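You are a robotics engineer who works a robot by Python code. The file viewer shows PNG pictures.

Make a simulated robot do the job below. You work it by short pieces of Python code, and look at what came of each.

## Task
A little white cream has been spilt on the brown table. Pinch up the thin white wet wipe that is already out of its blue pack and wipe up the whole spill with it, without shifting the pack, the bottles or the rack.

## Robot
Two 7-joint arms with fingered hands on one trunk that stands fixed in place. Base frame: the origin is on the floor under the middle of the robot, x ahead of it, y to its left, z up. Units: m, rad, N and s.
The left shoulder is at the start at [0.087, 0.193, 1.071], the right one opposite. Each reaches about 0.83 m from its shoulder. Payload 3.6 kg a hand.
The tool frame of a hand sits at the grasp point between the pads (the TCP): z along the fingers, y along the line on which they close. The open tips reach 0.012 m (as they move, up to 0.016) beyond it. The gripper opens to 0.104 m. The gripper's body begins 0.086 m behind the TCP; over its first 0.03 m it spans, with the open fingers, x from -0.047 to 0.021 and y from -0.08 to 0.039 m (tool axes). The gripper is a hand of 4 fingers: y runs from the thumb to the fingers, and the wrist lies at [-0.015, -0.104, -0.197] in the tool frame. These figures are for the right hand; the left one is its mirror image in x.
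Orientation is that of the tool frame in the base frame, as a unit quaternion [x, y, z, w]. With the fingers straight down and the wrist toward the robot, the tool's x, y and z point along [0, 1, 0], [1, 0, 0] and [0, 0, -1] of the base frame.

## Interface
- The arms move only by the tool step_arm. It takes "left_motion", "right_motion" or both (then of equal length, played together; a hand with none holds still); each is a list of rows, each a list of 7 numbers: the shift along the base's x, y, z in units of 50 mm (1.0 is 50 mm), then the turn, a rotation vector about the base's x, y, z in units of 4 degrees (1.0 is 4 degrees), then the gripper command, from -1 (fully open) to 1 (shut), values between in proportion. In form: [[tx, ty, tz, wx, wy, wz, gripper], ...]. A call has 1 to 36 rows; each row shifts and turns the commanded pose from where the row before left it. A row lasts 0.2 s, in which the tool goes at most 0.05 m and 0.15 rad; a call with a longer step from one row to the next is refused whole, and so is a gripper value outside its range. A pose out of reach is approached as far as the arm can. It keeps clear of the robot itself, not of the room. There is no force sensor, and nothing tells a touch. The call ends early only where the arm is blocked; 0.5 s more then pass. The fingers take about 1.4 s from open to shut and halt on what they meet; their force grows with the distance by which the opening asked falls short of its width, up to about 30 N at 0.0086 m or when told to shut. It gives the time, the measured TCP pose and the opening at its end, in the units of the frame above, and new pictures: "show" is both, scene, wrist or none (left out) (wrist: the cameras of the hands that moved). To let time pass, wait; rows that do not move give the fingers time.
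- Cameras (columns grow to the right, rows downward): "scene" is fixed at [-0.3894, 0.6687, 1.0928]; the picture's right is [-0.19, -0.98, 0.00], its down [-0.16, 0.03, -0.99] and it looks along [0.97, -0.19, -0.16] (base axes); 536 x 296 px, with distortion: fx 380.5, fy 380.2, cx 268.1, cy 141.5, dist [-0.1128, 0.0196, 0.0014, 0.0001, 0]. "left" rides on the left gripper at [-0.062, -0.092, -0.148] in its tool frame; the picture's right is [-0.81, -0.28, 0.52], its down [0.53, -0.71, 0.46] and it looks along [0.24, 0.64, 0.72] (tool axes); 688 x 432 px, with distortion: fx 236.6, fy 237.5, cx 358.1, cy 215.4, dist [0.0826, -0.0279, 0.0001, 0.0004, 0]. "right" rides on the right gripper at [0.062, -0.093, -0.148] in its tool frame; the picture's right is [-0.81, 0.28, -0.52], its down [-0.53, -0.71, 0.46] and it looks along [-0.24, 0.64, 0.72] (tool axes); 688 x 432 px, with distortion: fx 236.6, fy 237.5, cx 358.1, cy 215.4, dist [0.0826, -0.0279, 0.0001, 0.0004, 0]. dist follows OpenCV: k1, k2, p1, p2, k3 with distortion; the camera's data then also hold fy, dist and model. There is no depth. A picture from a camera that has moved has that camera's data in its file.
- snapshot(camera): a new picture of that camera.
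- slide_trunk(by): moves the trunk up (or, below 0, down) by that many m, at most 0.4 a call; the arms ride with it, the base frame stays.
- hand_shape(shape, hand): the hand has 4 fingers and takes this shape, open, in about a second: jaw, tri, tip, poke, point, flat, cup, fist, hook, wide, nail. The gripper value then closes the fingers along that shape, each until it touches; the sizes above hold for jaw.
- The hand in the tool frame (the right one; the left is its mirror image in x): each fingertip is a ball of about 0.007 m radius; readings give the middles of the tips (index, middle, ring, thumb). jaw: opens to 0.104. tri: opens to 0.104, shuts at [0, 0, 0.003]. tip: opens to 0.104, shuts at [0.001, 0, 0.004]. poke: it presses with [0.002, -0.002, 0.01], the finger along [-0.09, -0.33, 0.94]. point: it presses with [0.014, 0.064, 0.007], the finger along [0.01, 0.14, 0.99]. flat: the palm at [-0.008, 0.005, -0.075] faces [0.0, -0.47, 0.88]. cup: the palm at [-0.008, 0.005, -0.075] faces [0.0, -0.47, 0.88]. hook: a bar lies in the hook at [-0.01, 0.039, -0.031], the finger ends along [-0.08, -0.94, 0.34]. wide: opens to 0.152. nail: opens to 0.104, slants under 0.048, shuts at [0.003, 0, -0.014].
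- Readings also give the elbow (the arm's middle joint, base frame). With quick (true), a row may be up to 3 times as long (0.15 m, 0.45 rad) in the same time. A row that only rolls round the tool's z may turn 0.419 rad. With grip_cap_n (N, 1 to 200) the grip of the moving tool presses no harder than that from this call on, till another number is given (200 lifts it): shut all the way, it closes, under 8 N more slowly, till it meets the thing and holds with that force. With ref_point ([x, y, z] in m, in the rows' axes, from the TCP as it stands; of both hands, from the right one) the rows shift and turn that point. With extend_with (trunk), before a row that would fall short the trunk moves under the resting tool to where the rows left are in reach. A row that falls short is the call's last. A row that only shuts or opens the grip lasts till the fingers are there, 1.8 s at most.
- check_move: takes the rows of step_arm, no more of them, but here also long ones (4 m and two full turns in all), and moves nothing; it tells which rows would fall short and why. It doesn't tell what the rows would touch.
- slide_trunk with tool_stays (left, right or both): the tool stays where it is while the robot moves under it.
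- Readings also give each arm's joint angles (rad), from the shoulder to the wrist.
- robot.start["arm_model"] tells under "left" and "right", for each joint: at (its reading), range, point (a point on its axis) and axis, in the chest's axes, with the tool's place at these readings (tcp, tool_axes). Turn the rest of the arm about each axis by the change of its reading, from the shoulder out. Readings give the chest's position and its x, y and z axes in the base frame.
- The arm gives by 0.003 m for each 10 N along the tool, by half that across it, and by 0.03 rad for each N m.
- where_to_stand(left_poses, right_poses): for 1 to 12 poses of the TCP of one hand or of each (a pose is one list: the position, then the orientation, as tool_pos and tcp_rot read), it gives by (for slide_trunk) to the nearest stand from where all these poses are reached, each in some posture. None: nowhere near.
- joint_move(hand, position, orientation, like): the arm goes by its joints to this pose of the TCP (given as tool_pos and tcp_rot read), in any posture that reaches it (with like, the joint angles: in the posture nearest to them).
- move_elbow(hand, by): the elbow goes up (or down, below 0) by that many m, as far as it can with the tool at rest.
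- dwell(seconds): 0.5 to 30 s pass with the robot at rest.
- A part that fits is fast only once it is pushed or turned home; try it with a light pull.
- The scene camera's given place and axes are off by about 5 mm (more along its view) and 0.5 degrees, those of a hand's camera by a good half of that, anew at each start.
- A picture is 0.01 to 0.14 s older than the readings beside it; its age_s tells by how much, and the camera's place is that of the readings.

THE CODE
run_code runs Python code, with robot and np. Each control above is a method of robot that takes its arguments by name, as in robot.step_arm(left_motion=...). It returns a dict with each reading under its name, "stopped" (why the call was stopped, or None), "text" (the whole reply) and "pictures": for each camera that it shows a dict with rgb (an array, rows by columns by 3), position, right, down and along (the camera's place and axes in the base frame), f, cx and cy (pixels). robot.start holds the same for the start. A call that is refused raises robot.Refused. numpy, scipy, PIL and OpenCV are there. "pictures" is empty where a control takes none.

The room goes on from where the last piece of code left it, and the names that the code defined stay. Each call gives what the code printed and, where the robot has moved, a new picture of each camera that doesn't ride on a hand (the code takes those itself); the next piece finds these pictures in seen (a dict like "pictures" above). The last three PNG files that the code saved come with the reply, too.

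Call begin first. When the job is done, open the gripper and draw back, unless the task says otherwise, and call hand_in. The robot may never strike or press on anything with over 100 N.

Request:
begin()

```text
The code runs in /workdir/runs/start0.
time_s: 0.0
left_tool_pos: [0.3643, 0.4531, 1.0177]
left_tcp_rot: [0.707, 0.707, 0.0, 0.0]
left_width: 0.1038
left_shape: jaw
left_fingertips: [[-0.0056, 0.0575, 0.0031], [0.0109, 0.0589, 0.0044], [0.0279, 0.059, 0.0002], [-0.0001, -0.0587, 0.0015]]
left_joint angles: [0.325, 1.23, 1.122, 2.075, 1.473, -1.82, 0.199]
left_elbow: [0.0778, 0.4951, 0.9883]
right_tool_pos: [0.4162, 0.0618, 1.0045]
right_tcp_rot: [0.707, 0.707, 0.001, 0.001]
right_width: 0.1036
right_shape: jaw
right_fingertips: [[0.0068, 0.0587, 0.0035], [-0.0113, 0.0589, 0.0045], [-0.0272, 0.0587, -0.0002], [-0.0002, -0.058, 0.0021]]
right_joint angles: [2.311, 0.178, -1.229, 2.087, -1.916, 2.004, -1.396]
right_elbow: [0.394, -0.2218, 1.1236]
trunk travel left (down, up): [-0.3, 0.236]
chest position: [0.0704, -0.0003, 1.0819]
chest axes: [[0.8266, 0.0, -0.5628], [0.0, 1.0, 0.0], [0.5628, 0.0, 0.8266]]
at 0 s; pictures: scene
```

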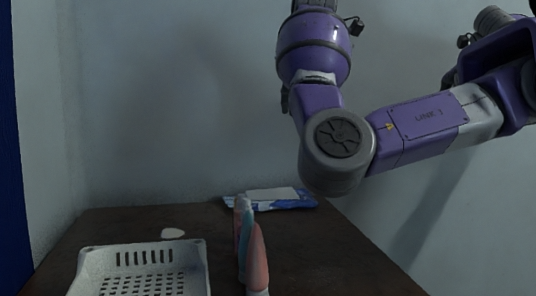

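```python
from PIL import Image
import json
print({k:(v if k!='pictures' else None) for k,v in robot.start.items()})
P={}
for c in ['scene','left','right']:
    r=robot.snapshot(camera=c)
    p=r['pictures'][c]; P[c]=p
    print(c,{k:v for k,v in p.items() if k!='rgb'})
    im=Image.fromarray(p['rgb']); im=im.resize((im.width*2,im.height*2),Image.LANCZOS); im.save(f'{c}0.png')
```

```text
{'stopped': None, 'text': 'time_s: 0.0\nleft_tool_pos: [0.3643, 0.4531, 1.0177]\nleft_tcp_rot: [0.707, 0.707, 0.0, 0.0]\nleft_width: 0.1038\nleft_shape: jaw\nleft_fingertips: [[-0.0056, 0.0575, 0.0031], [0.0109, 0.0589, 0.0044], [0.0279, 0.059, 0.0002], [-0.0001, -0.0587, 0.0015]]\nleft_joint angles: [0.325, 1.23, 1.122, 2.075, 1.473, -1.82, 0.199]\nleft_elbow: [0.0778, 0.4951, 0.9883]\nright_tool_pos: [0.4162, 0.0618, 1.0045]\nright_tcp_rot: [0.707, 0.707, 0.001, 0.001]\nright_width: 0.1036\nright_shape: jaw\nright_fingertips: [[0.0068, 0.0587, 0.0035], [-0.0113, 0.0589, 0.0045], [-0.0272, 0.0587, -0.0002], [-0.0002, -0.058, 0.0021]]\nright_joint angles: [2.311, 0.178, -1.229, 2.087, -1.916, 2.004, -1.396]\nright_elbow: [0.394, -0.2218, 1.1236]\ntrunk travel left (down, up): [-0.3, 0.236]\nchest position: [0.0704, -0.0003, 1.0819]\nchest axes: [[0.8266, 0.0, -0.5628], [0.0, 1.0, 0.0], [0.5628, 0.0, 0.8266]]', 'time_s': 0.0, 'left_tool_pos': [0.3643, 0.4531, 1.0177], 'left_tcp_rot': [0.707, 0.707, 0.0, 0.0], 'left_width': 0.1038, 'left_shape': 'jaw', 'left_fingertips': [[-0.0056, 0.0575, 0.0031], [0.0109, 0.0589, 0.0044], [0.0279, 0.059, 0.0002], [-0.0001, -0.0587, 0.0015]], 'left_joint angles': [0.325, 1.23, 1.122, 2.075, 1.473, -1.82, 0.199], 'left_elbow': [0.0778, 0.4951, 0.9883], 'right_tool_pos': [0.4162, 0.0618, 1.0045], 'right_tcp_rot': [0.707, 0.707, 0.001, 0.001], 'right_width':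 0.1036, 'right_shape': 'jaw', 'right_fingertips': [[0.0068, 0.0587, 0.0035], [-0.0113, 0.0589, 0.0045], [-0.0272, 0.0587, -0.0002], [-0.0002, -0.058, 0.0021]], 'right_joint angles': [2.311, 0.178, -1.229, 2.087, -1.916, 2.004, -1.396], 'right_elbow': [0.394, -0.2218, 1.1236], 'trunk travel left (down, up)': [-0.3, 0.236], 'chest position': [0.0704, -0.0003, 1.0819], 'chest axes': [[0.8266, 0.0, -0.5628], [0.0, 1.0, 0.0], [0.5628, 0.0, 0.8266]], 'pictures': None, 'arm_model': {'left': {'at': [0.32498, 1.23063, 1.12172, 2.0745, 1.47271, -1.82038, 0.19932], 'range': [[-1.15192, 2.96706], [-0.40143, 2.56563], [-2.56563, 2.56563], [0.03491, 2.51327], [-2.86234, 2.86234], [-2.00713, 2.00713], [-3.00197, 3.00197]], 'point': [[0.02, 0.1246, 0.0], [0.02, 0.1926, 0.0], [0.03, 0.2808, -0.0296], [0.0573, 0.4955, -0.0711], [0.0686, 0.5061, 0.0243], [0.0826, 0.4685, 0.216], [0.1347, 0.4685, 0.1983]], 'axis': [[0.0, -1.0, 0.0], [0.9476, 0.0, 0.3193], [-0.1065, -0.9427, 0.3161], [0.9844, -0.1448, -0.1001], [-0.0713, 0.1919, -0.9788], [-0.0637, -0.9802, -0.1875], [-0.9469, 0.0001, 0.3214]], 'slides': [False, False, False, False, False, False, False], 'tcp': [0.2799, 0.4535, 0.1117], 'tool_axes': [[0.0001, 1.0, 0.0], [0.8266, -0.0001, 0.5628], [0.5628, 0.0, -0.8266]]}, 'right': {'at': [2.31099, 0.17837, -1.22854, 2.08741, -1.91655, 2.00416, -1.39644], 'range': [[-1.15192, 2.96706], [-0.40143, 2.56563], [-2.56563, 2.56563], [0.03491, 2.51327], [-2.86234, 2.86234], [-2.00713, 2.00713], [-3.00197, 3.00197]], 'point': [[0.02, -0.1246, 0.0], [0.02, -0.1926, 0.0], [0.088, -0.2092, 0.0621], [0.2437, -0.2209, 0.2176], [0.2193, -0.1297, 0.2383], [0.1315, 0.0453, 0.2355], [0.1836, 0.0453, 0.2178]], 'axis': [[0.0, -1.0, 0.0], [0.6744, 0.0, -0.7384], [0.7267, -0.1774, 0.6637], [-0.6792, -0.3303, 0.6554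], [-0.4485, 0.8937, -0.0144], [-0.3164, -0.1738, -0.9326], [0.947, 0.0001, -0.3213]], 'slides': [False, False, False, False, False, False, False], 'tcp': [0.3288, 0.0603, 0.1312], 'tool_axes': [[-0.0003, 1.0, -0.0003], [0.8265, 0.0004, 0.5629], [0.5629, -0.0001, -0.8265]]}}}
scene {'position': array([-0.3894,  0.6687,  1.0928]), 'right': array([-0.1897, -0.9818,  0.    ]), 'down': array([-0.1561,  0.0302, -0.9873]), 'along': array([ 0.9694, -0.1873, -0.159 ]), 'f': 380.5, 'cx': 268.1, 'cy': 141.5, 'fy': 380.2, 'dist': array([-1.128e-01,  1.960e-02,  1.400e-03,  1.000e-04,  0.000e+00]), 'model': 'radial', 'age_s': 0.123}
left {'position': array([0.2707, 0.3919, 1.1652]), 'right': array([-0.2766, -0.8107, -0.516 ]), 'down': array([-0.7136,  0.5329, -0.4547]), 'along': array([ 0.6436,  0.2425, -0.726 ]), 'f': 236.6, 'cx': 358.1, 'cy': 215.4, 'fy': 237.5, 'dist': array([ 0.0826, -0.0279,  0.0001,  0.0004,  0.    ]), 'model': 'radial', 'age_s': 0.104}
right {'position': array([0.3227, 0.1223, 1.1517]), 'right': array([ 0.2743, -0.8102,  0.5179]), 'down': array([-0.7135, -0.5326, -0.4552]), 'along': array([ 0.6446, -0.2447, -0.7243]), 'f': 236.6, 'cx': 358.1, 'cy': 215.4, 'fy': 237.5, 'dist': array([ 0.0826, -0.0279,  0.0001,  0.0004,  0.    ]), 'model': 'radial', 'age_s': 0.108}
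at 0 s; pictures: scene0.png, left0.png, right0.png
```

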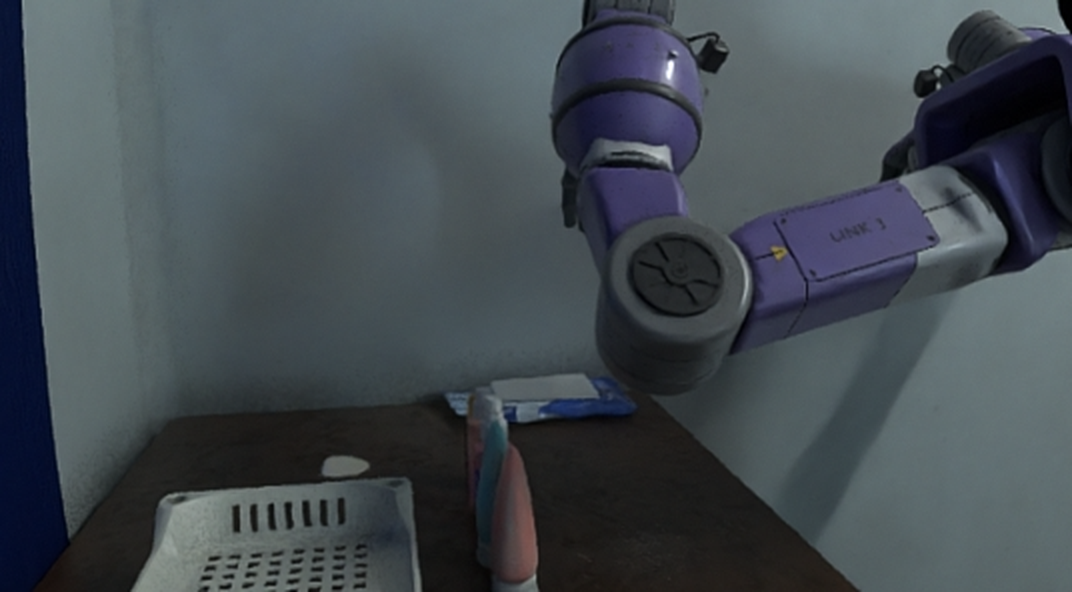

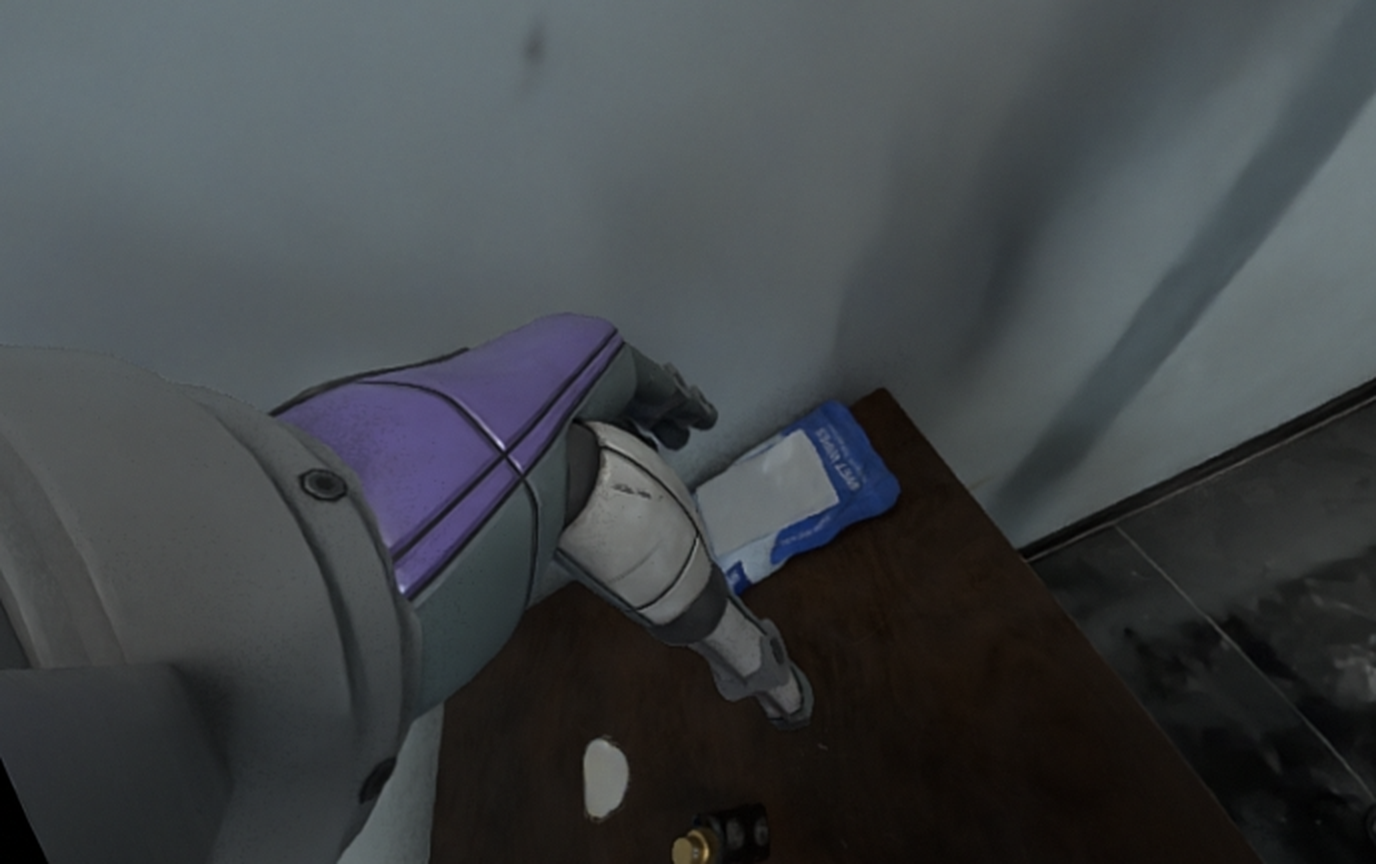

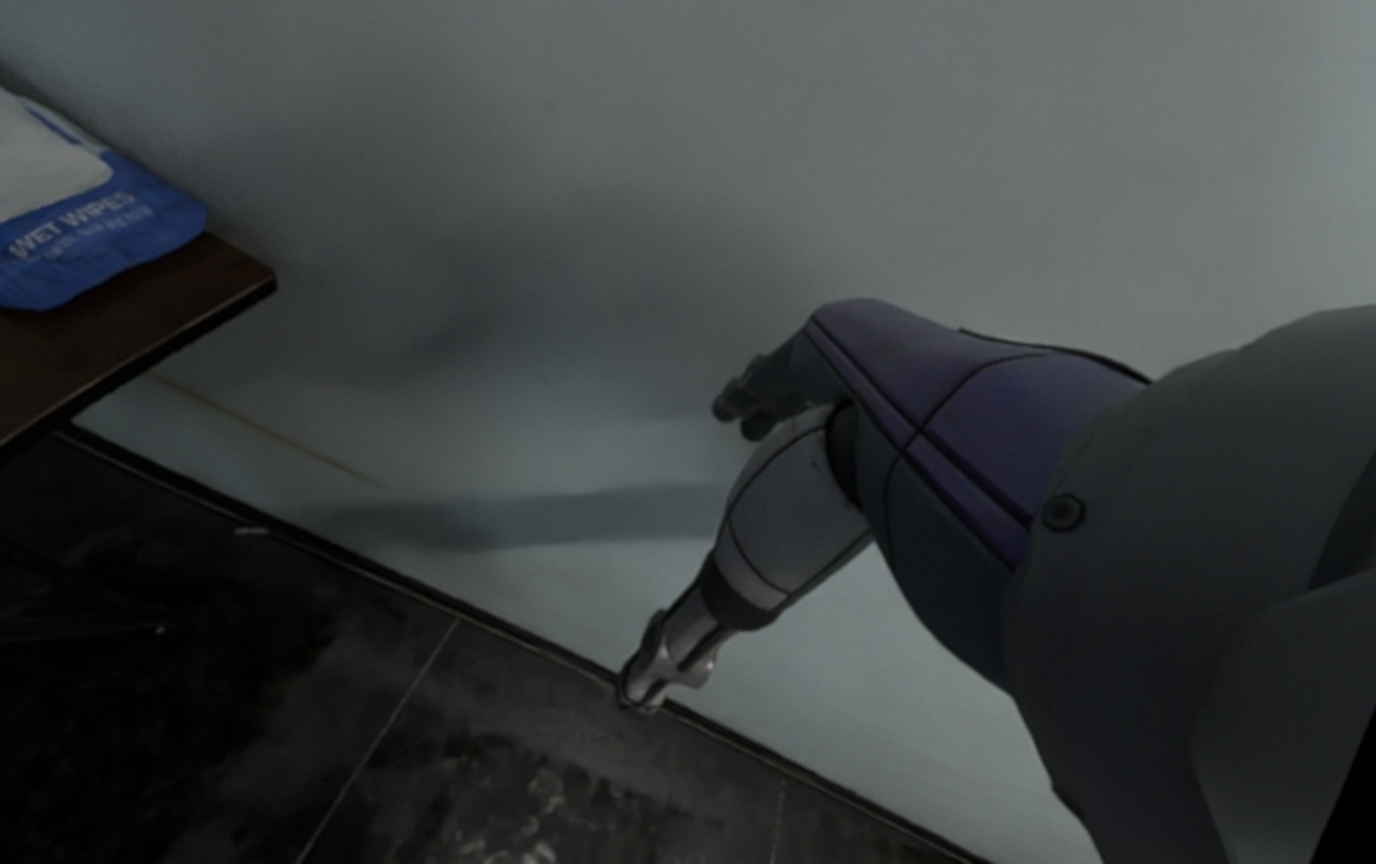

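```python
import cv2
from scipy.spatial.transform import Rotation as R
def KD(p): return np.array([[p['f'],0,p['cx']],[0,p.get('fy',p['f']),p['cy']],[0,0,1.]]), np.array(p['dist'],float)
def ray(p,uv):
    K,D=KD(p)
    n=cv2.undistortPointsIter(np.array([[uv]],float),K,D,None,None,(3,100,1e-9))[0,0]
    d=n[0]*np.array(p['right'])+n[1]*np.array(p['down'])+np.array(p['along'])
    return np.array(p['position']),d/np.linalg.norm(d)
def tri(obs):
    A=np.zeros((3,3));b=np.zeros(3);rs=[]
    for p,uv in obs:
        o,d=ray(p,uv);M=np.eye(3)-np.outer(d,d);A+=M;b+=M@o;rs.append((o,M))
    x=np.linalg.solve(A,b)
    return x.round(4),[round(float(np.linalg.norm(M@(x-o))),4) for o,M in rs]
def onz(p,uv,z):
    o,d=ray(p,uv);return (o+d*(z-o[2])/d[2]).round(4)
def proj(p,X):
    X=np.atleast_2d(np.array(X,float))-np.array(p['position'])
    c=np.stack([X@p['right'],X@p['down'],X@p['along']],1)
    K,D=KD(p)
    return cv2.projectPoints(c,np.zeros(3),np.zeros(3),K,D)[0][:,0]
def crop(p,box,s,name,gam=1.0):
    a=p['rgb']
    if gam!=1: a=(255*(a/255.)**gam).astype(np.uint8)
    im=Image.fromarray(a).crop(box); im=im.resize((int(im.width*s),int(im.height*s)),Image.BICUBIC); im.save(name)
print('spill',tri([(P['scene'],(172.5,233)),(P['left'],(303,389))]))
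print('corner',tri([(P['right'],(137.5,137)),(P['left'],(442,194))]))
print('wipe FR',tri([(P['scene'],(293,187)),(P['left'],(400,214)),(P['right'],(56,84))]))
print('wipe NR',tri([(P['scene'],(299,198)),(P['left'],(419,250))]))
crop(P['scene'],(140,170,340,296),6,'a.png',0.7)
crop(P['left'],(270,170,480,432),5,'b.png',0.7)
crop(P['right'],(0,20,170,230),5,'c.png',0.7)
```

```text
spill (array([0.3539, 0.72  , 0.7877]), [0.0026, 0.0026])
corner (array([0.5453, 0.352 , 0.778 ]), [0.0016, 0.0016])
wipe FR (array([0.527 , 0.4283, 0.8198]), [0.0028, 0.0049, 0.0033])
wipe NR (array([0.4468, 0.4334, 0.8181]), [0.0008, 0.0008])
at 0 s; pictures: a.png, b.png, c.png
```

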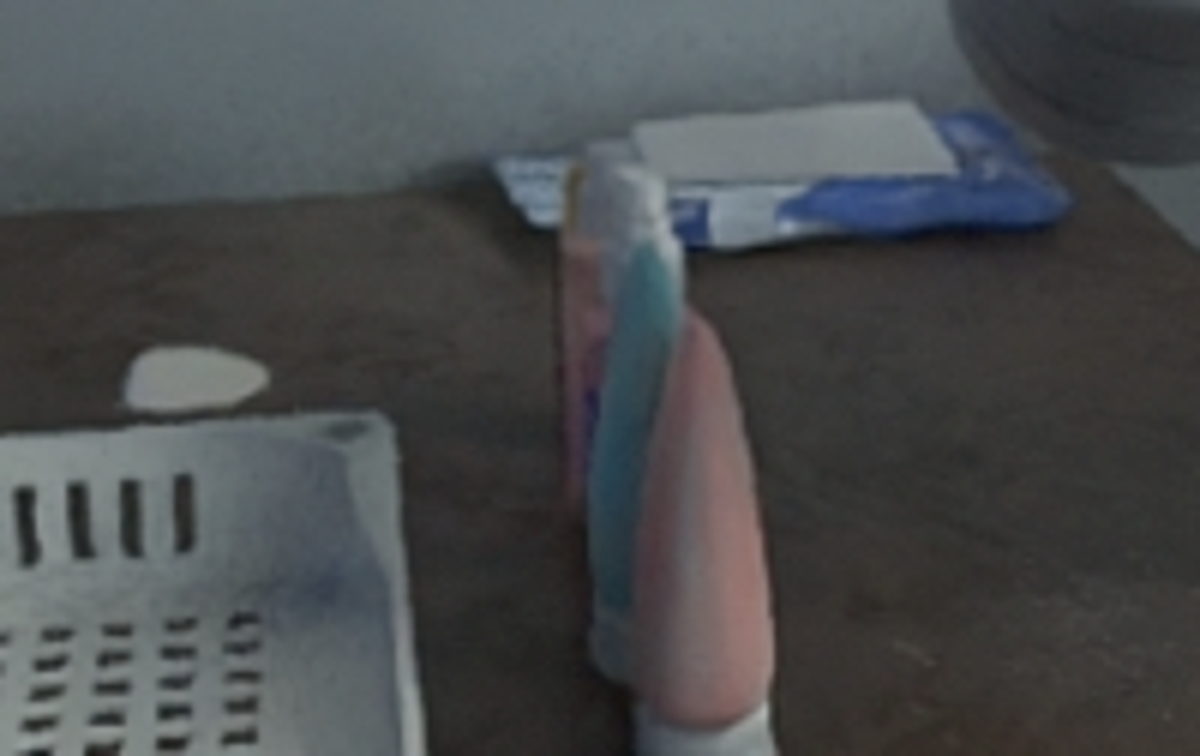

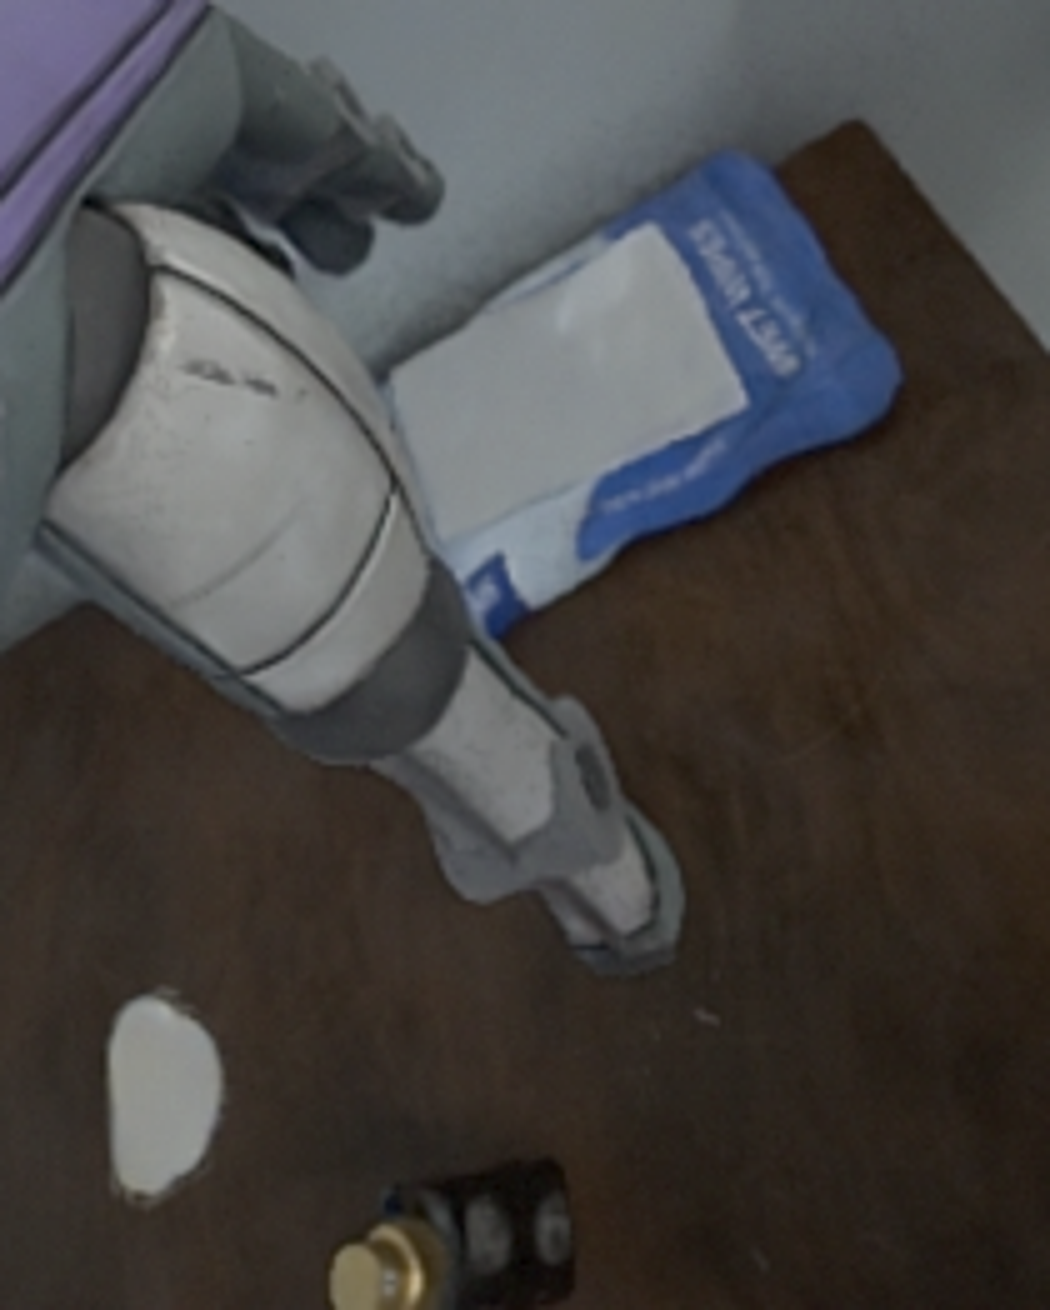

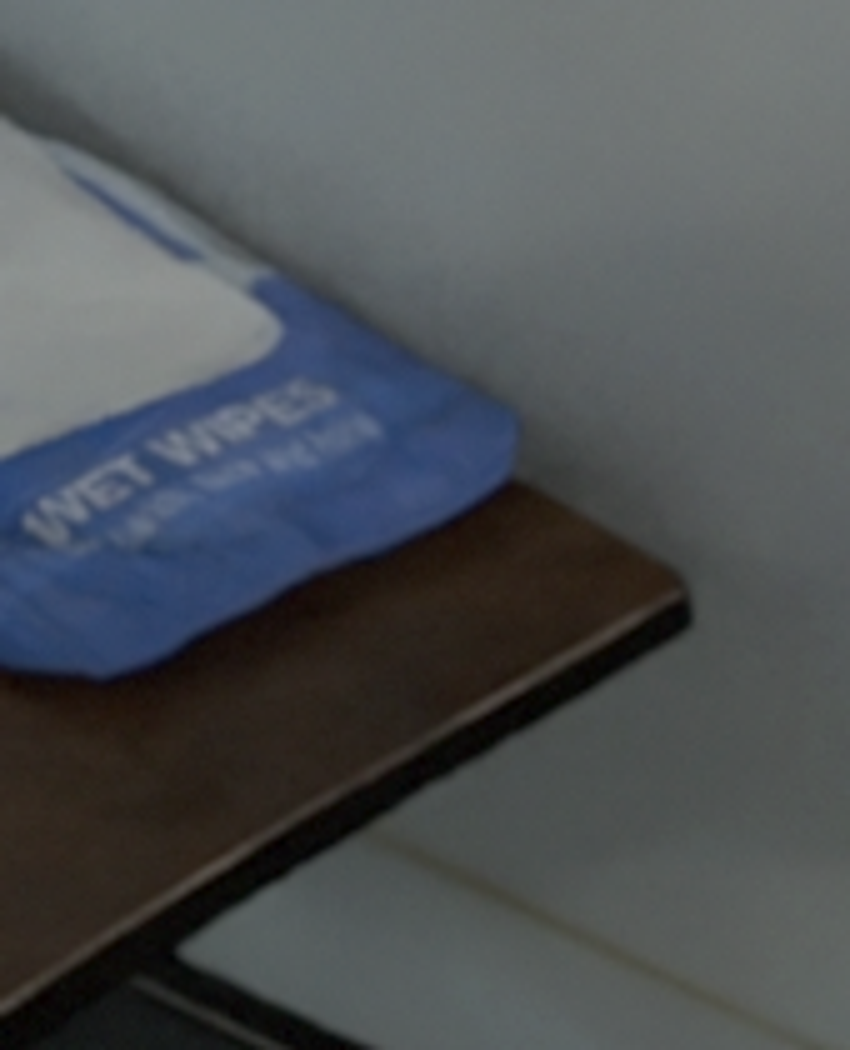

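```python
print('gold cap',tri([(P['scene'],(236,198)),(P['left'],(342,425))]))
zt=0.782
for n,uv in dict(rackFR=(205,239),rackFL=(80,248),tabFL=(86,209),tabL=(20,293),tabR=(428,295),teal=(241,282),pinkb=(235,256)).items():
    print(n,onz(P['scene'],uv,zt),onz(P['scene'],uv,zt+0.05))
for uv in [(303,368),(314,385),(298,411),(292,385),(378,402),(384,425),(442,194),(512,277),(620,430),(222,350),(215,430),(265,302)]:
    print(uv,onz(P['left'],uv,zt))
for uv in [(400,214),(419,250),(358,277),(347,245)]:
    print('wipe',uv,onz(P['left'],uv,0.818))
print(robot.check_move(left_motion=[[0,3,0,0,0,0,-1],[0,2,0,0,0,0,-1]])['text'])
```

```text
gold cap (array([0.2875, 0.5961, 0.8755]), [0.003, 0.003])
rackFR [0.3309 0.6574 0.782 ] [0.215  0.6592 0.832 ]
rackFL [0.3233 0.8955 0.782 ] [0.2087 0.859  0.832 ]
tabFL [0.5585 0.9457 0.782 ] [0.406  0.9011 0.832 ]
tabL [0.1664 0.9428 0.782 ] [0.0769 0.8987 0.832 ]
tabR [0.0564 0.3413 0.782 ] [-0.0154  0.3939  0.832 ]
teal [0.1536 0.6071 0.782 ] [0.0663 0.617  0.832 ]
pinkb [0.2458 0.6066 0.782 ] [0.1436 0.6166 0.832 ]
(303, 368) [0.3829 0.7172 0.782 ]
(314, 385) [0.3521 0.6981 0.782 ]
(298, 411) [0.3297 0.7358 0.782 ]
(292, 385) [0.3672 0.7445 0.782 ]
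(378, 402) [0.2988 0.5919 0.782 ]
(384, 425) [0.2748 0.592  0.782 ]
(442, 194) [0.5406 0.3523 0.782 ]
(512, 277) [0.3661 0.3478 0.782 ]
(620, 430) [0.2118 0.3572 0.782 ]
(222, 350) [0.4977 0.9386 0.782 ]
(215, 430) [0.3603 0.9359 0.782 ]
(265, 302) [0.546  0.8063 0.782 ]
wipe (400, 214) [0.526  0.4329 0.818 ]
wipe (419, 250) [0.4473 0.4342 0.818 ]
wipe (358, 277) [0.46   0.5485 0.818 ]
wipe (347, 245) [0.5306 0.5507 0.818 ]
every row is in reach
left fingertips at the last pose, as now bent (base frame): [[0.422, 0.698, 1.014], [0.423, 0.715, 1.013], [0.424, 0.732, 1.017], [0.305, 0.704, 1.015]]
at 0 s; pictures: scene
```

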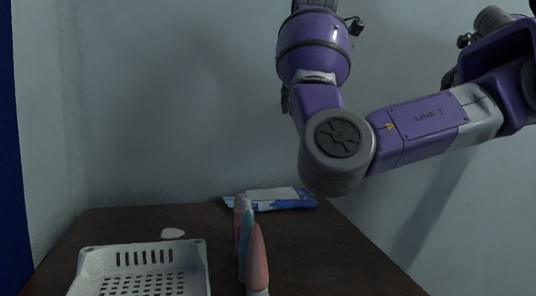

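```python
AM=robot.start['arm_model']['left']
last=robot.start
def fk(q,rd=None):
    rd=rd or last
    C=np.array(rd['chest axes']).T; c0=np.array(rd['chest position'])
    Rm=np.eye(3);t=np.zeros(3);pts=[]
    for i in range(7):
        p=np.array(AM['point'][i]);a=np.array(AM['axis'][i]);a/=np.linalg.norm(a)
        pts.append(Rm@p+t)
        Ri=R.from_rotvec(a*(q[i]-AM['at'][i])).as_matrix()
        t=Rm@(p-Ri@p)+t;Rm=Rm@Ri
    tcp=Rm@np.array(AM['tcp'])+t; T=Rm@np.array(AM['tool_axes']).T
    return C@tcp+c0, C@T, np.array([C@p+c0 for p in pts])
x,T,pts=fk(AM['at']);print(x,T.round(3),pts.round(3))
from scipy.optimize import least_squares
def Ryaw(y,tilt=0):  # tilt: about tool x
    return (R.from_euler('z',y,degrees=True)*R.from_quat([0.70711,0.70711,0,0])*R.from_euler('x',tilt,degrees=True))
lo,hi=np.array(AM['range']).T
def ik(pos,Rt,q0,rd=None):
    def f(q):
        x,T,_=fk(q,rd)
        return np.r_[(x-pos)*10,R.from_matrix(T@Rt.as_matrix().T).as_rotvec(),1e-3*(q-q0)]
    s=least_squares(f,np.clip(q0,lo+.02,hi-.02),bounds=(lo+.01,hi-.01))
    return s.x,np.linalg.norm(s.fun[:6])
rng=np.random.default_rng(0)
for name,pos,y in [('wipe',[0.485,0.49,0.825],0),('wipe',[0.485,0.49,0.825],45),('spill',[0.355,0.72,0.795],45),('spill',[0.355,0.72,0.795],75)]:
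    print(name,y); sol=[]
    for k in range(14):
        q,e=ik(np.array(pos),Ryaw(y),rng.uniform(lo,hi))
        if e<2e-3: sol.append((fk(q)[2][3].round(3).tolist(),q.round(2).tolist()))
    for s in sorted(sol,key=lambda s:s[0][2]): print('  ',s)
```

```text
[0.3646301 0.4532    1.0167035] [[ 0.  1.  0.]
 [ 1. -0.  0.]
 [-0. -0. -1.]] [[0.087 0.124 1.071]
 [0.087 0.192 1.071]
 [0.079 0.28  1.041]
 [0.078 0.495 0.991]
 [0.141 0.506 1.063]
 [0.26  0.468 1.214]
 [0.293 0.468 1.17 ]]
wipe 0
   ([0.262, 0.313, 0.841], [1.18, 0.33, 0.81, 1.74, -2.85, 1.93, 2.42])
   ([0.149, 0.424, 0.869], [0.77, 0.79, 0.49, 1.74, 0.88, -1.58, -0.21])
   ([0.135, 0.439, 0.883], [0.71, 0.87, 0.45, 1.74, -2.19, 1.5, 2.99])
   ([0.095, 0.506, 1.068], [-1.07, 1.5, 1.5, 1.74, -1.68, 0.77, -2.99])
   ([0.095, 0.506, 1.069], [-1.14, 1.5, 1.58, 1.74, -1.68, 0.77, -2.99])
   ([0.1, 0.505, 1.092], [1.1, 1.67, -0.74, 1.74, 1.52, -0.68, 0.16])
   ([0.115, 0.497, 1.138], [0.58, 1.82, -0.39, 1.74, -1.47, 0.5, -2.99])
   ([0.362, 0.275, 1.197], [2.65, 0.19, 2.17, 1.74, -1.28, -1.05, -2.06])
   ([0.184, 0.447, 1.226], [0.19, 2.23, -0.43, 1.74, 0.09, 0.14, 2.07])
   ([0.202, 0.431, 1.238], [0.12, 2.31, -0.47, 1.74, -2.38, -0.18, -1.67])
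   ([0.295, 0.346, 1.248], [2.96, 0.45, 2.44, 1.74, -1.56, -0.64, -2.14])
wipe 45
   ([0.128, 0.473, 0.937], [0.69, 1.11, 0.12, 1.91, -2.51, 1.55, -2.18])
   ([0.121, 0.501, 1.031], [0.73, 1.45, -0.19, 1.91, -2.31, 1.3, -1.91])
   ([0.124, 0.503, 1.064], [1.85, 1.54, -1.4, 1.91, 0.88, -1.21, 1.32])
   ([0.125, 0.503, 1.066], [-0.96, 1.6, 1.4, 1.91, 0.89, -1.21, 1.32])
   ([0.127, 0.503, 1.077], [-0.16, 1.62, 0.57, 1.91, 0.9, -1.17, 1.35])
   ([0.378, 0.189, 1.186], [2.6, -0.09, 2.17, 1.91, 2.11, 0.63, 1.72])
   ([0.18, 0.459, 1.206], [0.17, 2.13, -0.17, 1.91, 1.03, -0.71, 1.73])
   ([0.367, 0.209, 1.21], [2.69, -0.02, 2.27, 1.91, 2.13, 0.52, 1.6])
   ([0.313, 0.293, 1.263], [2.96, 0.28, 2.54, 1.91, 2.72, 0.22, 0.7])
spill 45
   ([0.093, 0.451, 0.893], [0.53, 0.9, 0.9, 1.35, 0.64, -1.36, -0.01])
   ([0.069, 0.464, 0.915], [0.37, 0.98, 0.87, 1.35, 0.77, -1.27, 0.1])
   ([0.053, 0.474, 0.937], [0.21, 1.05, 0.85, 1.35, 0.88, -1.18, 0.18])
   ([0.336, 0.383, 1.059], [2.15, 0.56, 1.82, 1.35, -0.96, -1.11, -1.35])
   ([0.039, 0.502, 1.072], [-1.11, 1.33, 1.4, 1.35, 1.39, -0.68, 0.47])
   ([0.042, 0.502, 1.079], [1.92, 1.81, -1.67, 1.35, 1.41, -0.65, 0.48])
   ([0.049, 0.502, 1.097], [1.62, 1.81, -1.48, 1.35, 1.49, -0.57, 0.49])
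   ([0.309, 0.405, 1.13], [2.48, 0.66, 2.02, 1.35, 1.9, 0.83, 1.62])
   ([0.131, 0.484, 1.177], [0.38, 2.01, -0.87, 1.35, -0.47, 0.15, 2.99])
   ([0.152, 0.477, 1.185], [0.23, 2.07, -0.85, 1.35, -2.85, -0.14, -0.81])
   ([0.228, 0.447, 1.187], [2.96, 0.88, 2.23, 1.35, 1.45, 0.41, 1.54])
   ([0.163, 0.473, 1.188], [0.16, 2.1, -0.85, 1.35, -2.49, -0.16, -1.11])
   ([0.195, 0.46, 1.191], [-0.02, 2.18, -0.87, 1.35, 1.18, 0.27, 1.65])
spill 75
   ([0.161, 0.414, 0.862], [0.86, 0.72, 0.87, 1.42, 0.02, -1.53, 0.33])
   ([0.345, 0.336, 0.967], [1.78, 0.38, 1.53, 1.42, -0.88, -1.12, -0.52])
   ([0.358, 0.337, 1.009], [1.96, 0.39, 1.66, 1.42, 2.13, 0.98, 2.51])
   ([0.359, 0.338, 1.017], [1.99, 0.39, 1.69, 1.42, 2.11, 0.96, 2.49])
   ([0.053, 0.5, 1.019], [-0.3, 1.31, 0.86, 1.42, 0.85, -1.16, 1.11])
   ([0.056, 0.503, 1.048], [2.45, 1.77, -2.04, 1.42, 0.94, -1.07, 1.19])
   ([0.064, 0.505, 1.079], [1.83, 1.74, -1.56, 1.42, -2.11, 0.96, -1.87])
   ([0.064, 0.505, 1.08], [1.81, 1.74, -1.55, 1.42, 1.03, -0.96, 1.28])
   ([0.065, 0.505, 1.082], [1.75, 1.74, -1.51, 1.42, -2.1, 0.95, -1.86])
   ([0.069, 0.504, 1.091], [1.56, 1.75, -1.36, 1.42, 1.07, -0.92, 1.3])
   ([0.191, 0.46, 1.197], [0.05, 2.18, -0.71, 1.42, 1.6, -0.26, 1.58])
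   ([0.251, 0.428, 1.197], [-0.22, 2.36, -0.82, 1.42, -2.85, -0.05, 0.04])
   ([0.245, 0.431, 1.198], [-0.2, 2.34, -0.8, 1.42, 2.79, -0.05, 0.65])
   ([0.243, 0.432, 1.198], [2.96, 0.81, 2.34, 1.42, -0.57, 0.05, -2.28])
at 0 s; pictures: none, as the robot has not moved
```

```python
def show(r):
    global last
    last=r
    print('t',r['time_s'],'stopped',r['stopped'],'pos',r['left_tool_pos'],'rot',r['left_tcp_rot'],'w',r['left_width'],'elbow',r['left_elbow'],'q',r['left_joint angles'],'chest',r['chest position'])
r=robot.move_elbow(hand='left',by=0.15);print(r['text']);last=r
```

```text
time_s: 2.2
left_tool_pos: [0.3643, 0.4531, 1.0176]
left_tcp_rot: [0.707, 0.707, 0.0, 0.0]
left_width: 0.1038
left_shape: jaw
left_fingertips: [[-0.0056, 0.0575, 0.0031], [0.0109, 0.0589, 0.0044], [0.0279, 0.059, 0.0002], [-0.0001, -0.0587, 0.0015]]
left_joint angles: [-0.675, 1.232, 1.78, 2.1, 1.613, -1.429, 0.199]
left_elbow: [0.0075, 0.4959, 1.0731]
left hand out of reach, approached as far as the arm can: row 1
right_tool_pos: [0.4161, 0.0618, 1.0043]
right_tcp_rot: [0.707, 0.707, 0.001, 0.001]
right_width: 0.1036
right_shape: jaw
right_fingertips: [[0.0068, 0.0587, 0.0035], [-0.0113, 0.0589, 0.0045], [-0.0272, 0.0587, -0.0002], [-0.0002, -0.058, 0.0021]]
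right_joint angles: [2.224, 0.18, -1.244, 2.108, -1.988, 2.011, -1.401]
right_elbow: [0.3922, -0.2194, 1.1228]
trunk travel left (down, up): [-0.3, 0.236]
chest position: [0.066, 0.0002, 1.1042]
chest axes: [[0.8377, 0.0, -0.5461], [0.0, 1.0, 0.0], [0.5461, 0.0, 0.8377]]
at 2 s; pictures: scene
```

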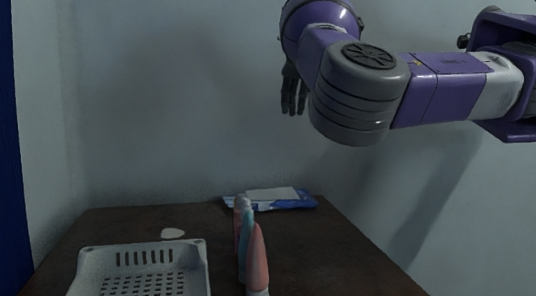

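```python
def cur(): return np.array(last['left_tool_pos']),R.from_quat(last['left_tcp_rot'])
def rows_to(pos,Rt=None,g=-1,v=0.03,w=0.1,frm=None):
    p0,R0=frm or cur()
    Rt=Rt or R0
    d=np.array(pos)-p0; rv=(Rt*R0.inv()).as_rotvec()
    n=int(max(1,np.ceil(np.linalg.norm(d)/v),np.ceil(np.linalg.norm(rv)/w)))
    return [list(d/n/0.05)+list(np.degrees(rv/n)/4)+[g]]*n
def go(pos,Rt=None,g=-1,v=0.03,w=0.1,**k):
    r=robot.step_arm(left_motion=rows_to(pos,Rt,g,v,w),**k);show(r)
    if 'reach' in r['text'] or 'block' in r['text']: print([l for l in r['text'].split('\n') if 'reach' in l or 'block' in l])
    return r
V={}
def snap(name,cam='left',s=2,gam=0.7):
    p=robot.snapshot(camera=cam)['pictures'][cam];V[name]=p
    h,w=p['rgb'].shape[:2]
    crop(p,(0,0,w,h),s,name+'.png',gam);return p
V['s0']=P['scene'];V['l0']=P['left'];V['r0']=P['right']
go([0.42,0.60,1.0],Ryaw(0));snap('l1')
go([0.42,0.78,1.0],Ryaw(20));snap('l2')
```

```text
t 3.9 stopped None pos [0.4205, 0.5993, 0.9988] rot [0.708, 0.706, -0.001, 0.0] w 0.1038 elbow [0.0711, 0.5056, 1.0862] q [-0.611, 1.438, 1.616, 1.414, 1.642, -1.363, -0.295] chest [0.0667, -0.0007, 1.0995]
t 5.9 stopped None pos [0.4185, 0.7563, 1.0006] rot [0.591, 0.806, 0.001, 0.002] w 0.1038 elbow [0.206, 0.4733, 1.1496] q [-0.548, 1.934, 1.613, 0.152, 1.602, -1.328, -0.801] chest [0.0673, -0.0013, 1.0985]
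['left hand out of reach, approached as far as the arm can: row 7 (row 7: the arm is stretched; short by 0.025 m and 0.052 rad)']
at 6 s; pictures: scene, l1.png, l2.png
```

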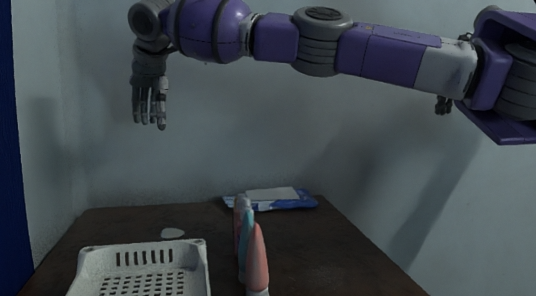

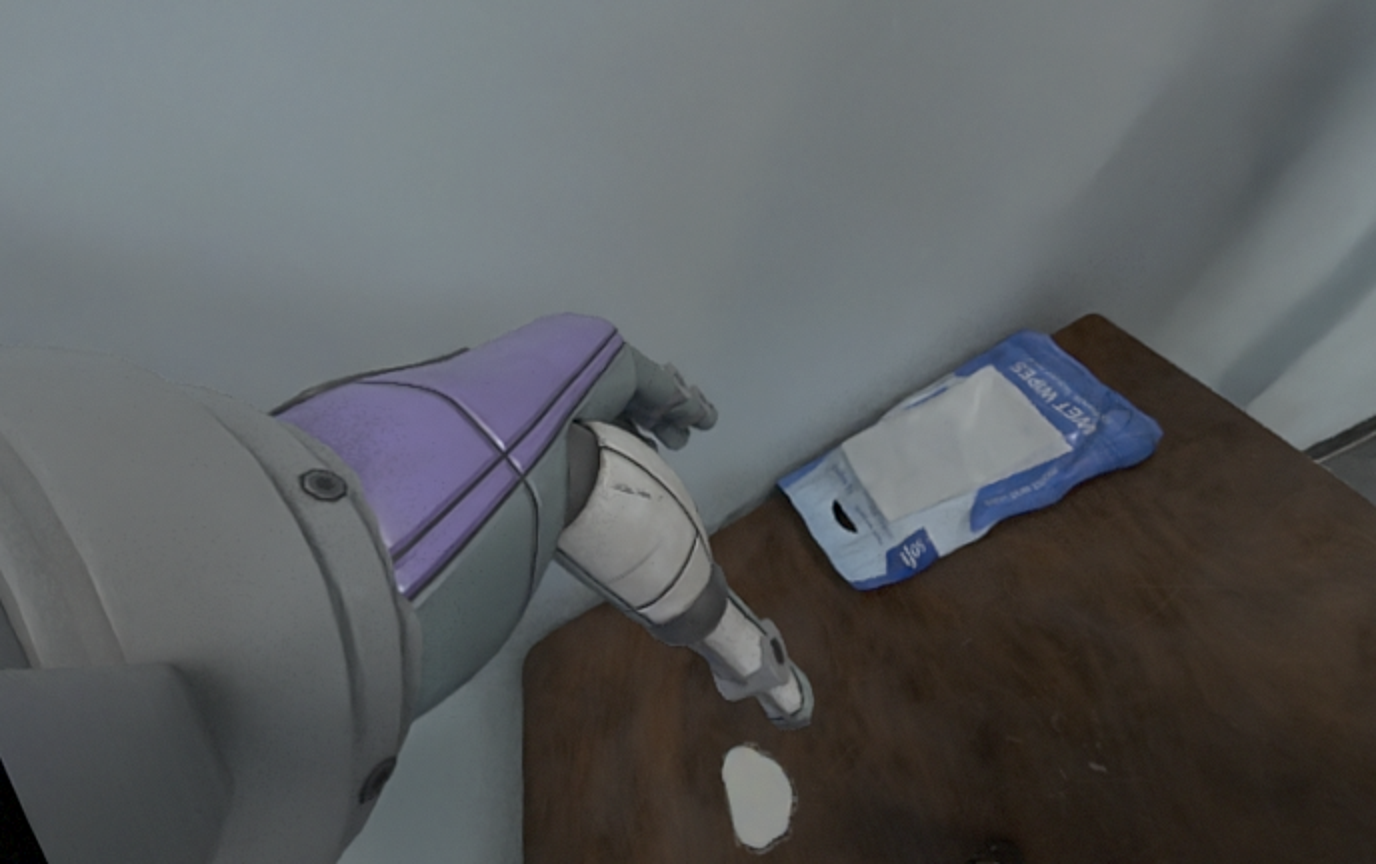

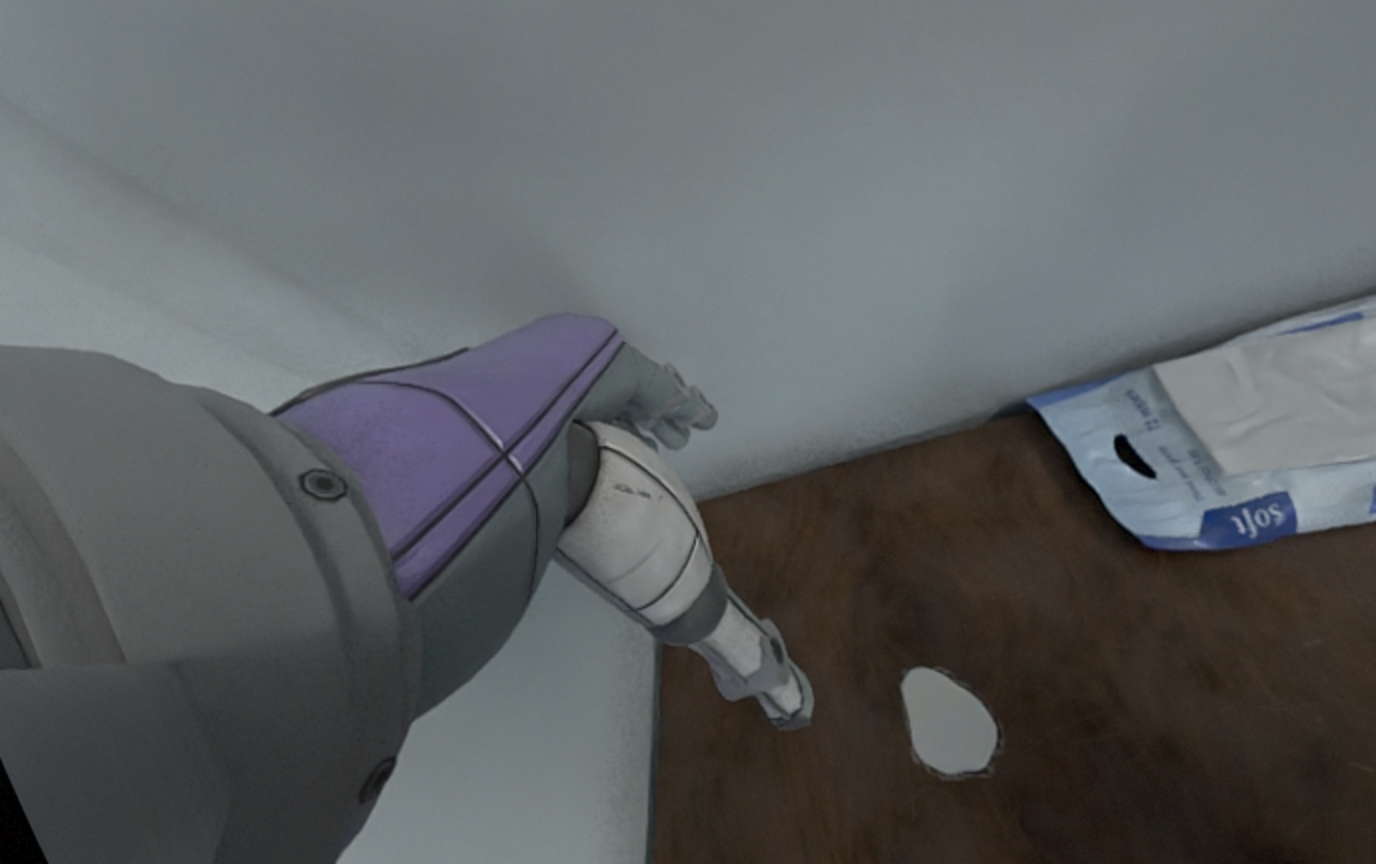

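```python
go([0.42,0.60,1.0],Ryaw(20));
go([0.43,0.57,0.90],Ryaw(10));snap('l3')
go([0.45,0.55,0.90],Ryaw(45));snap('l4')
```

```text
t 8.1 stopped None pos [0.4198, 0.6001, 0.9999] rot [0.574, 0.819, 0.001, -0.001] w 0.1038 elbow [0.0635, 0.5061, 1.075] q [-0.412, 1.401, 1.452, 1.587, 1.363, -1.386, 0.164] chest [0.0671, 0.0005, 1.1011]
t 9.2 stopped None pos [0.4311, 0.5697, 0.9003] rot [0.644, 0.765, -0.001, -0.003] w 0.1038 elbow [0.0467, 0.5038, 1.0492] q [-0.459, 1.332, 1.225, 1.676, 1.429, -1.11, 0.054] chest [0.0679, -0.0004, 1.0942]
t 11.1 stopped None pos [0.4491, 0.5504, 0.9009] rot [0.382, 0.924, -0.001, 0.004] w 0.1038 elbow [0.076, 0.5083, 1.0643] q [-0.471, 1.44, 1.161, 1.855, 1.004, -1.307, 0.998] chest [0.0678, -0.0004, 1.0942]
at 11 s; pictures: scene, l3.png, l4.png
```

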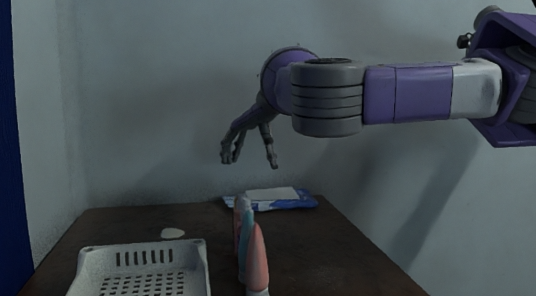

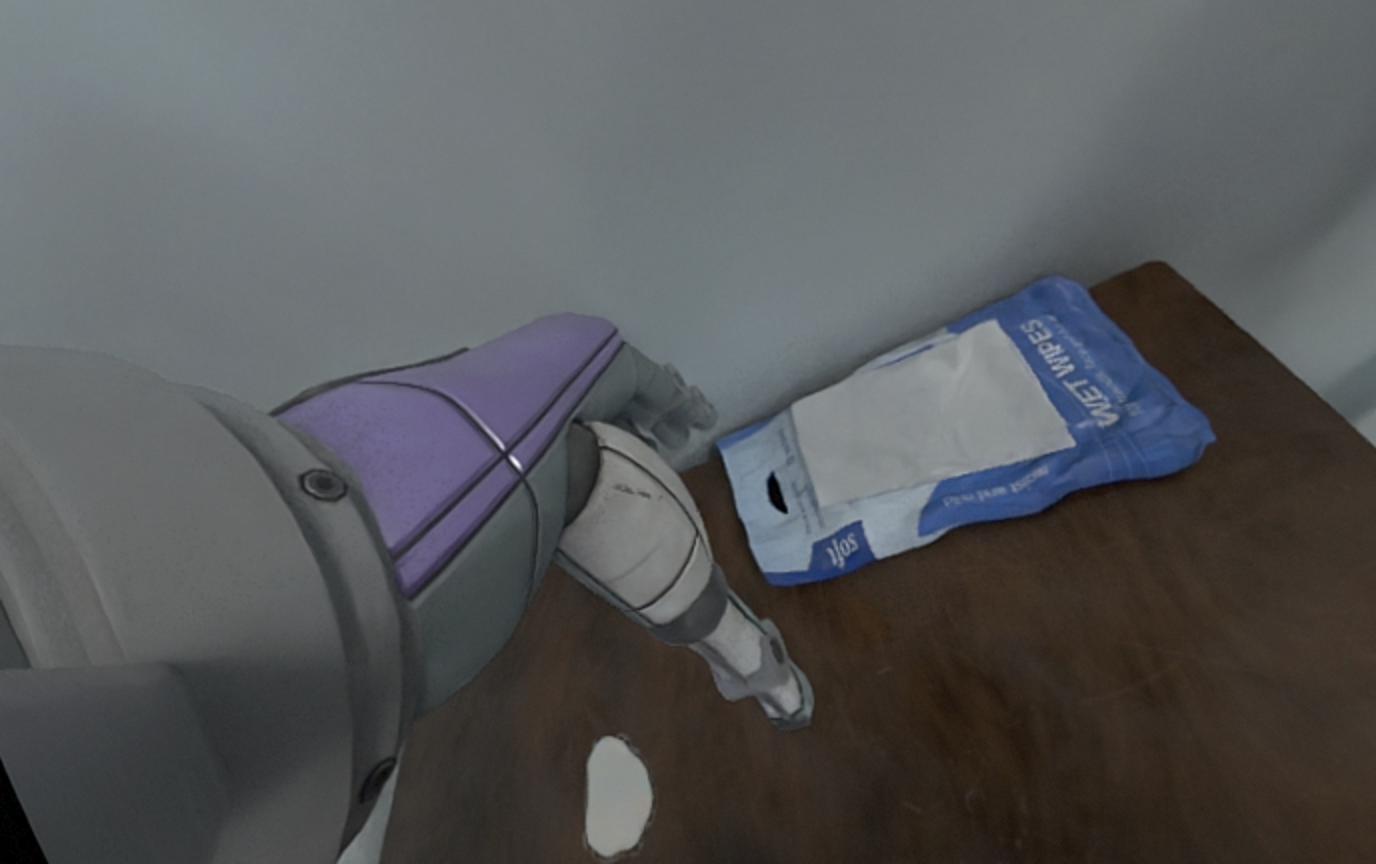

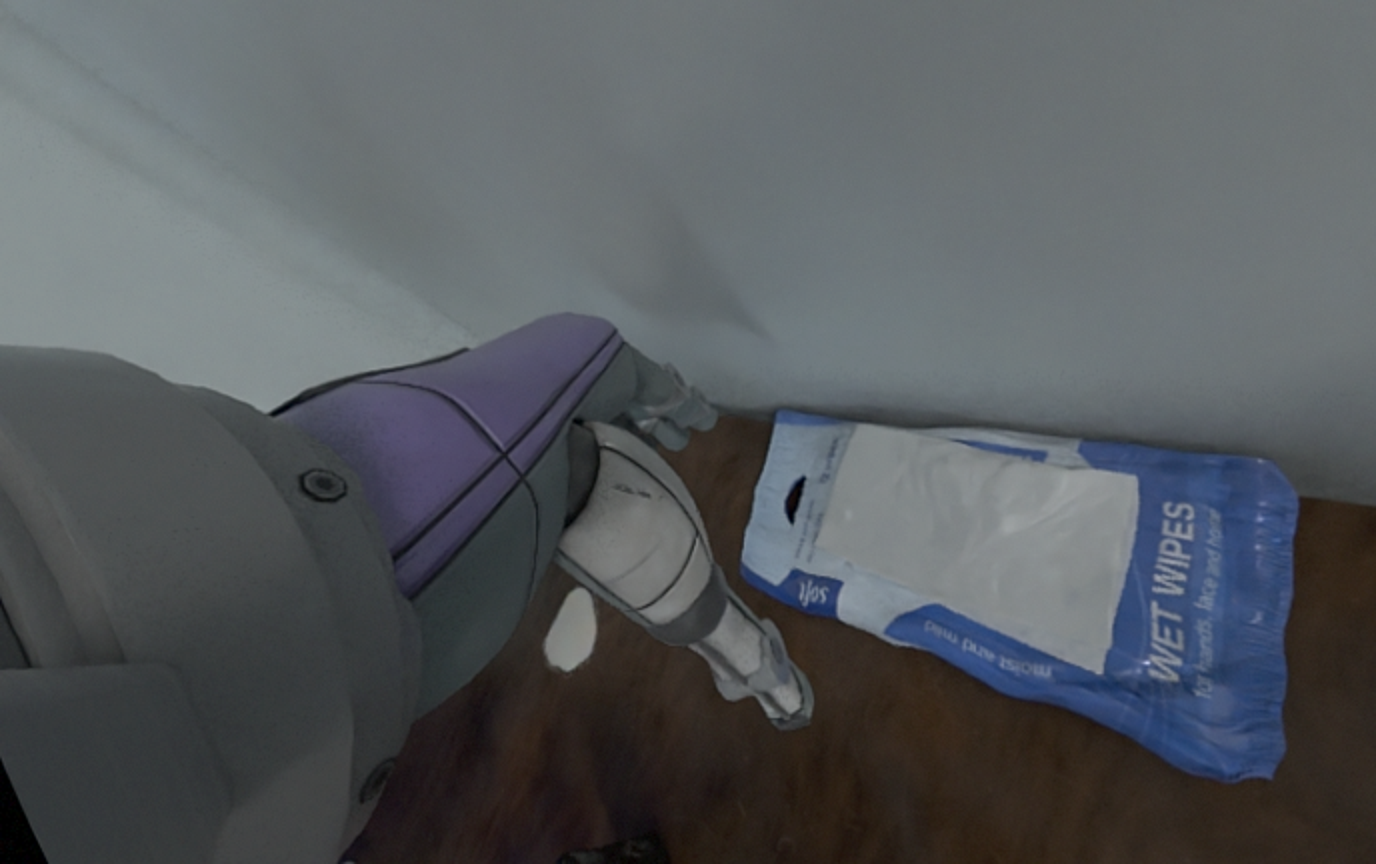

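```python
h2=lambda u,v:((u-0.5)/2,(v-0.5)/2)
O={'FR':dict(l1=(992,365),l3=(996,320),l4=(1138,476)),
'NR':dict(l0=(838,501),l1=(1072,448),l3=(1076,444),l4=(1103,674)),
'NL':dict(l1=(889,522),l2=(1225,474),l3=(820,507),l4=(816,545)),
'FL':dict(l1=(842,444),l2=(1153,365),l3=(790,405),l4=(857,424)),
'packFL':dict(l1=(777,483),l2=(1027,399),l3=(717,441),l4=(778,410)),
'hole':dict(l1=(845,516),l2=(1134,456),l3=(777,492),l4=(796,499)),
'corner':dict(l0=(884,388),l1=(1095,313),l3=(1158,260),r0=(275,274))}
for k,o in O.items(): print(k,tri([(V[n],h2(*uv)) for n,uv in o.items()]))
from scipy import ndimage as ni
def blob(p,uv,thr=None):
    g=p['rgb'].astype(float).mean(2);u,v=map(int,uv)
    t=thr or (g[v,u]+np.median(g[max(v-35,0):v+35,u-35:u+35]))/2
    l,n=ni.label(g>t);m=l==l[v,u]
    c=max(cv2.findContours(m.astype(np.uint8),cv2.RETR_EXTERNAL,cv2.CHAIN_APPROX_NONE)[0],key=len)[:,0]
    return c
SP=dict(l0=(303,389),l1=(379,398),l2=(475,361),l3=(309,398),l4=(285,314))
C={n:blob(V[n],uv) for n,uv in SP.items()}
for z in [0.775,0.78,0.785,0.79]:
    out=[]
    for n in C:
        Q=np.array([onz(V[n],tuple(map(float,c)),z)[:2] for c in C[n]])
        out.append(np.r_[(Q.min(0)+Q.max(0))/2,Q.max(0)-Q.min(0)])
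    out=np.array(out);print(z,out.mean(0).round(4),out.std(0).round(4))
crop(V['l4'],(380,190,600,360),6,'a.png',0.7)
a=V['l4']['rgb'][190:360,380:600].astype(float).mean(2);a=np.clip((a-60)*5,0,255).astype(np.uint8);Image.fromarray(a).resize((1320,1020),Image.BICUBIC).save('b.png')
```

```text
FR (array([0.5388, 0.432 , 0.7993]), [0.0012, 0.0021, 0.0019])
NR (array([0.4568, 0.4355, 0.7995]), [0.0015, 0.0013, 0.0023, 0.0015])
NL (array([0.4697, 0.5554, 0.8006]), [0.0005, 0.0011, 0.0019, 0.0013])
FL (array([0.5457, 0.555 , 0.8012]), [0.001, 0.0014, 0.0024, 0.0015])
packFL (array([0.5544, 0.6205, 0.788 ]), [0.0009, 0.0011, 0.0026, 0.0019])
hole (array([0.4953, 0.5827, 0.7887]), [0.0007, 0.0011, 0.0019, 0.0014])
corner (array([0.5455, 0.3522, 0.7783]), [0.0012, 0.0013, 0.0016, 0.0015])
0.775 [0.3612 0.7276 0.0543 0.0483] [0.0008 0.0011 0.0006 0.0009]
0.78 [0.361  0.7242 0.0535 0.0475] [0.0014 0.0015 0.0006 0.0009]
0.785 [0.3609 0.7208 0.0527 0.0468] [0.0021 0.0029 0.0007 0.0009]
0.79 [0.3607 0.7173 0.0519 0.0461] [0.0028 0.0045 0.0008 0.0008]
at 11 s; pictures: a.png, b.png
```

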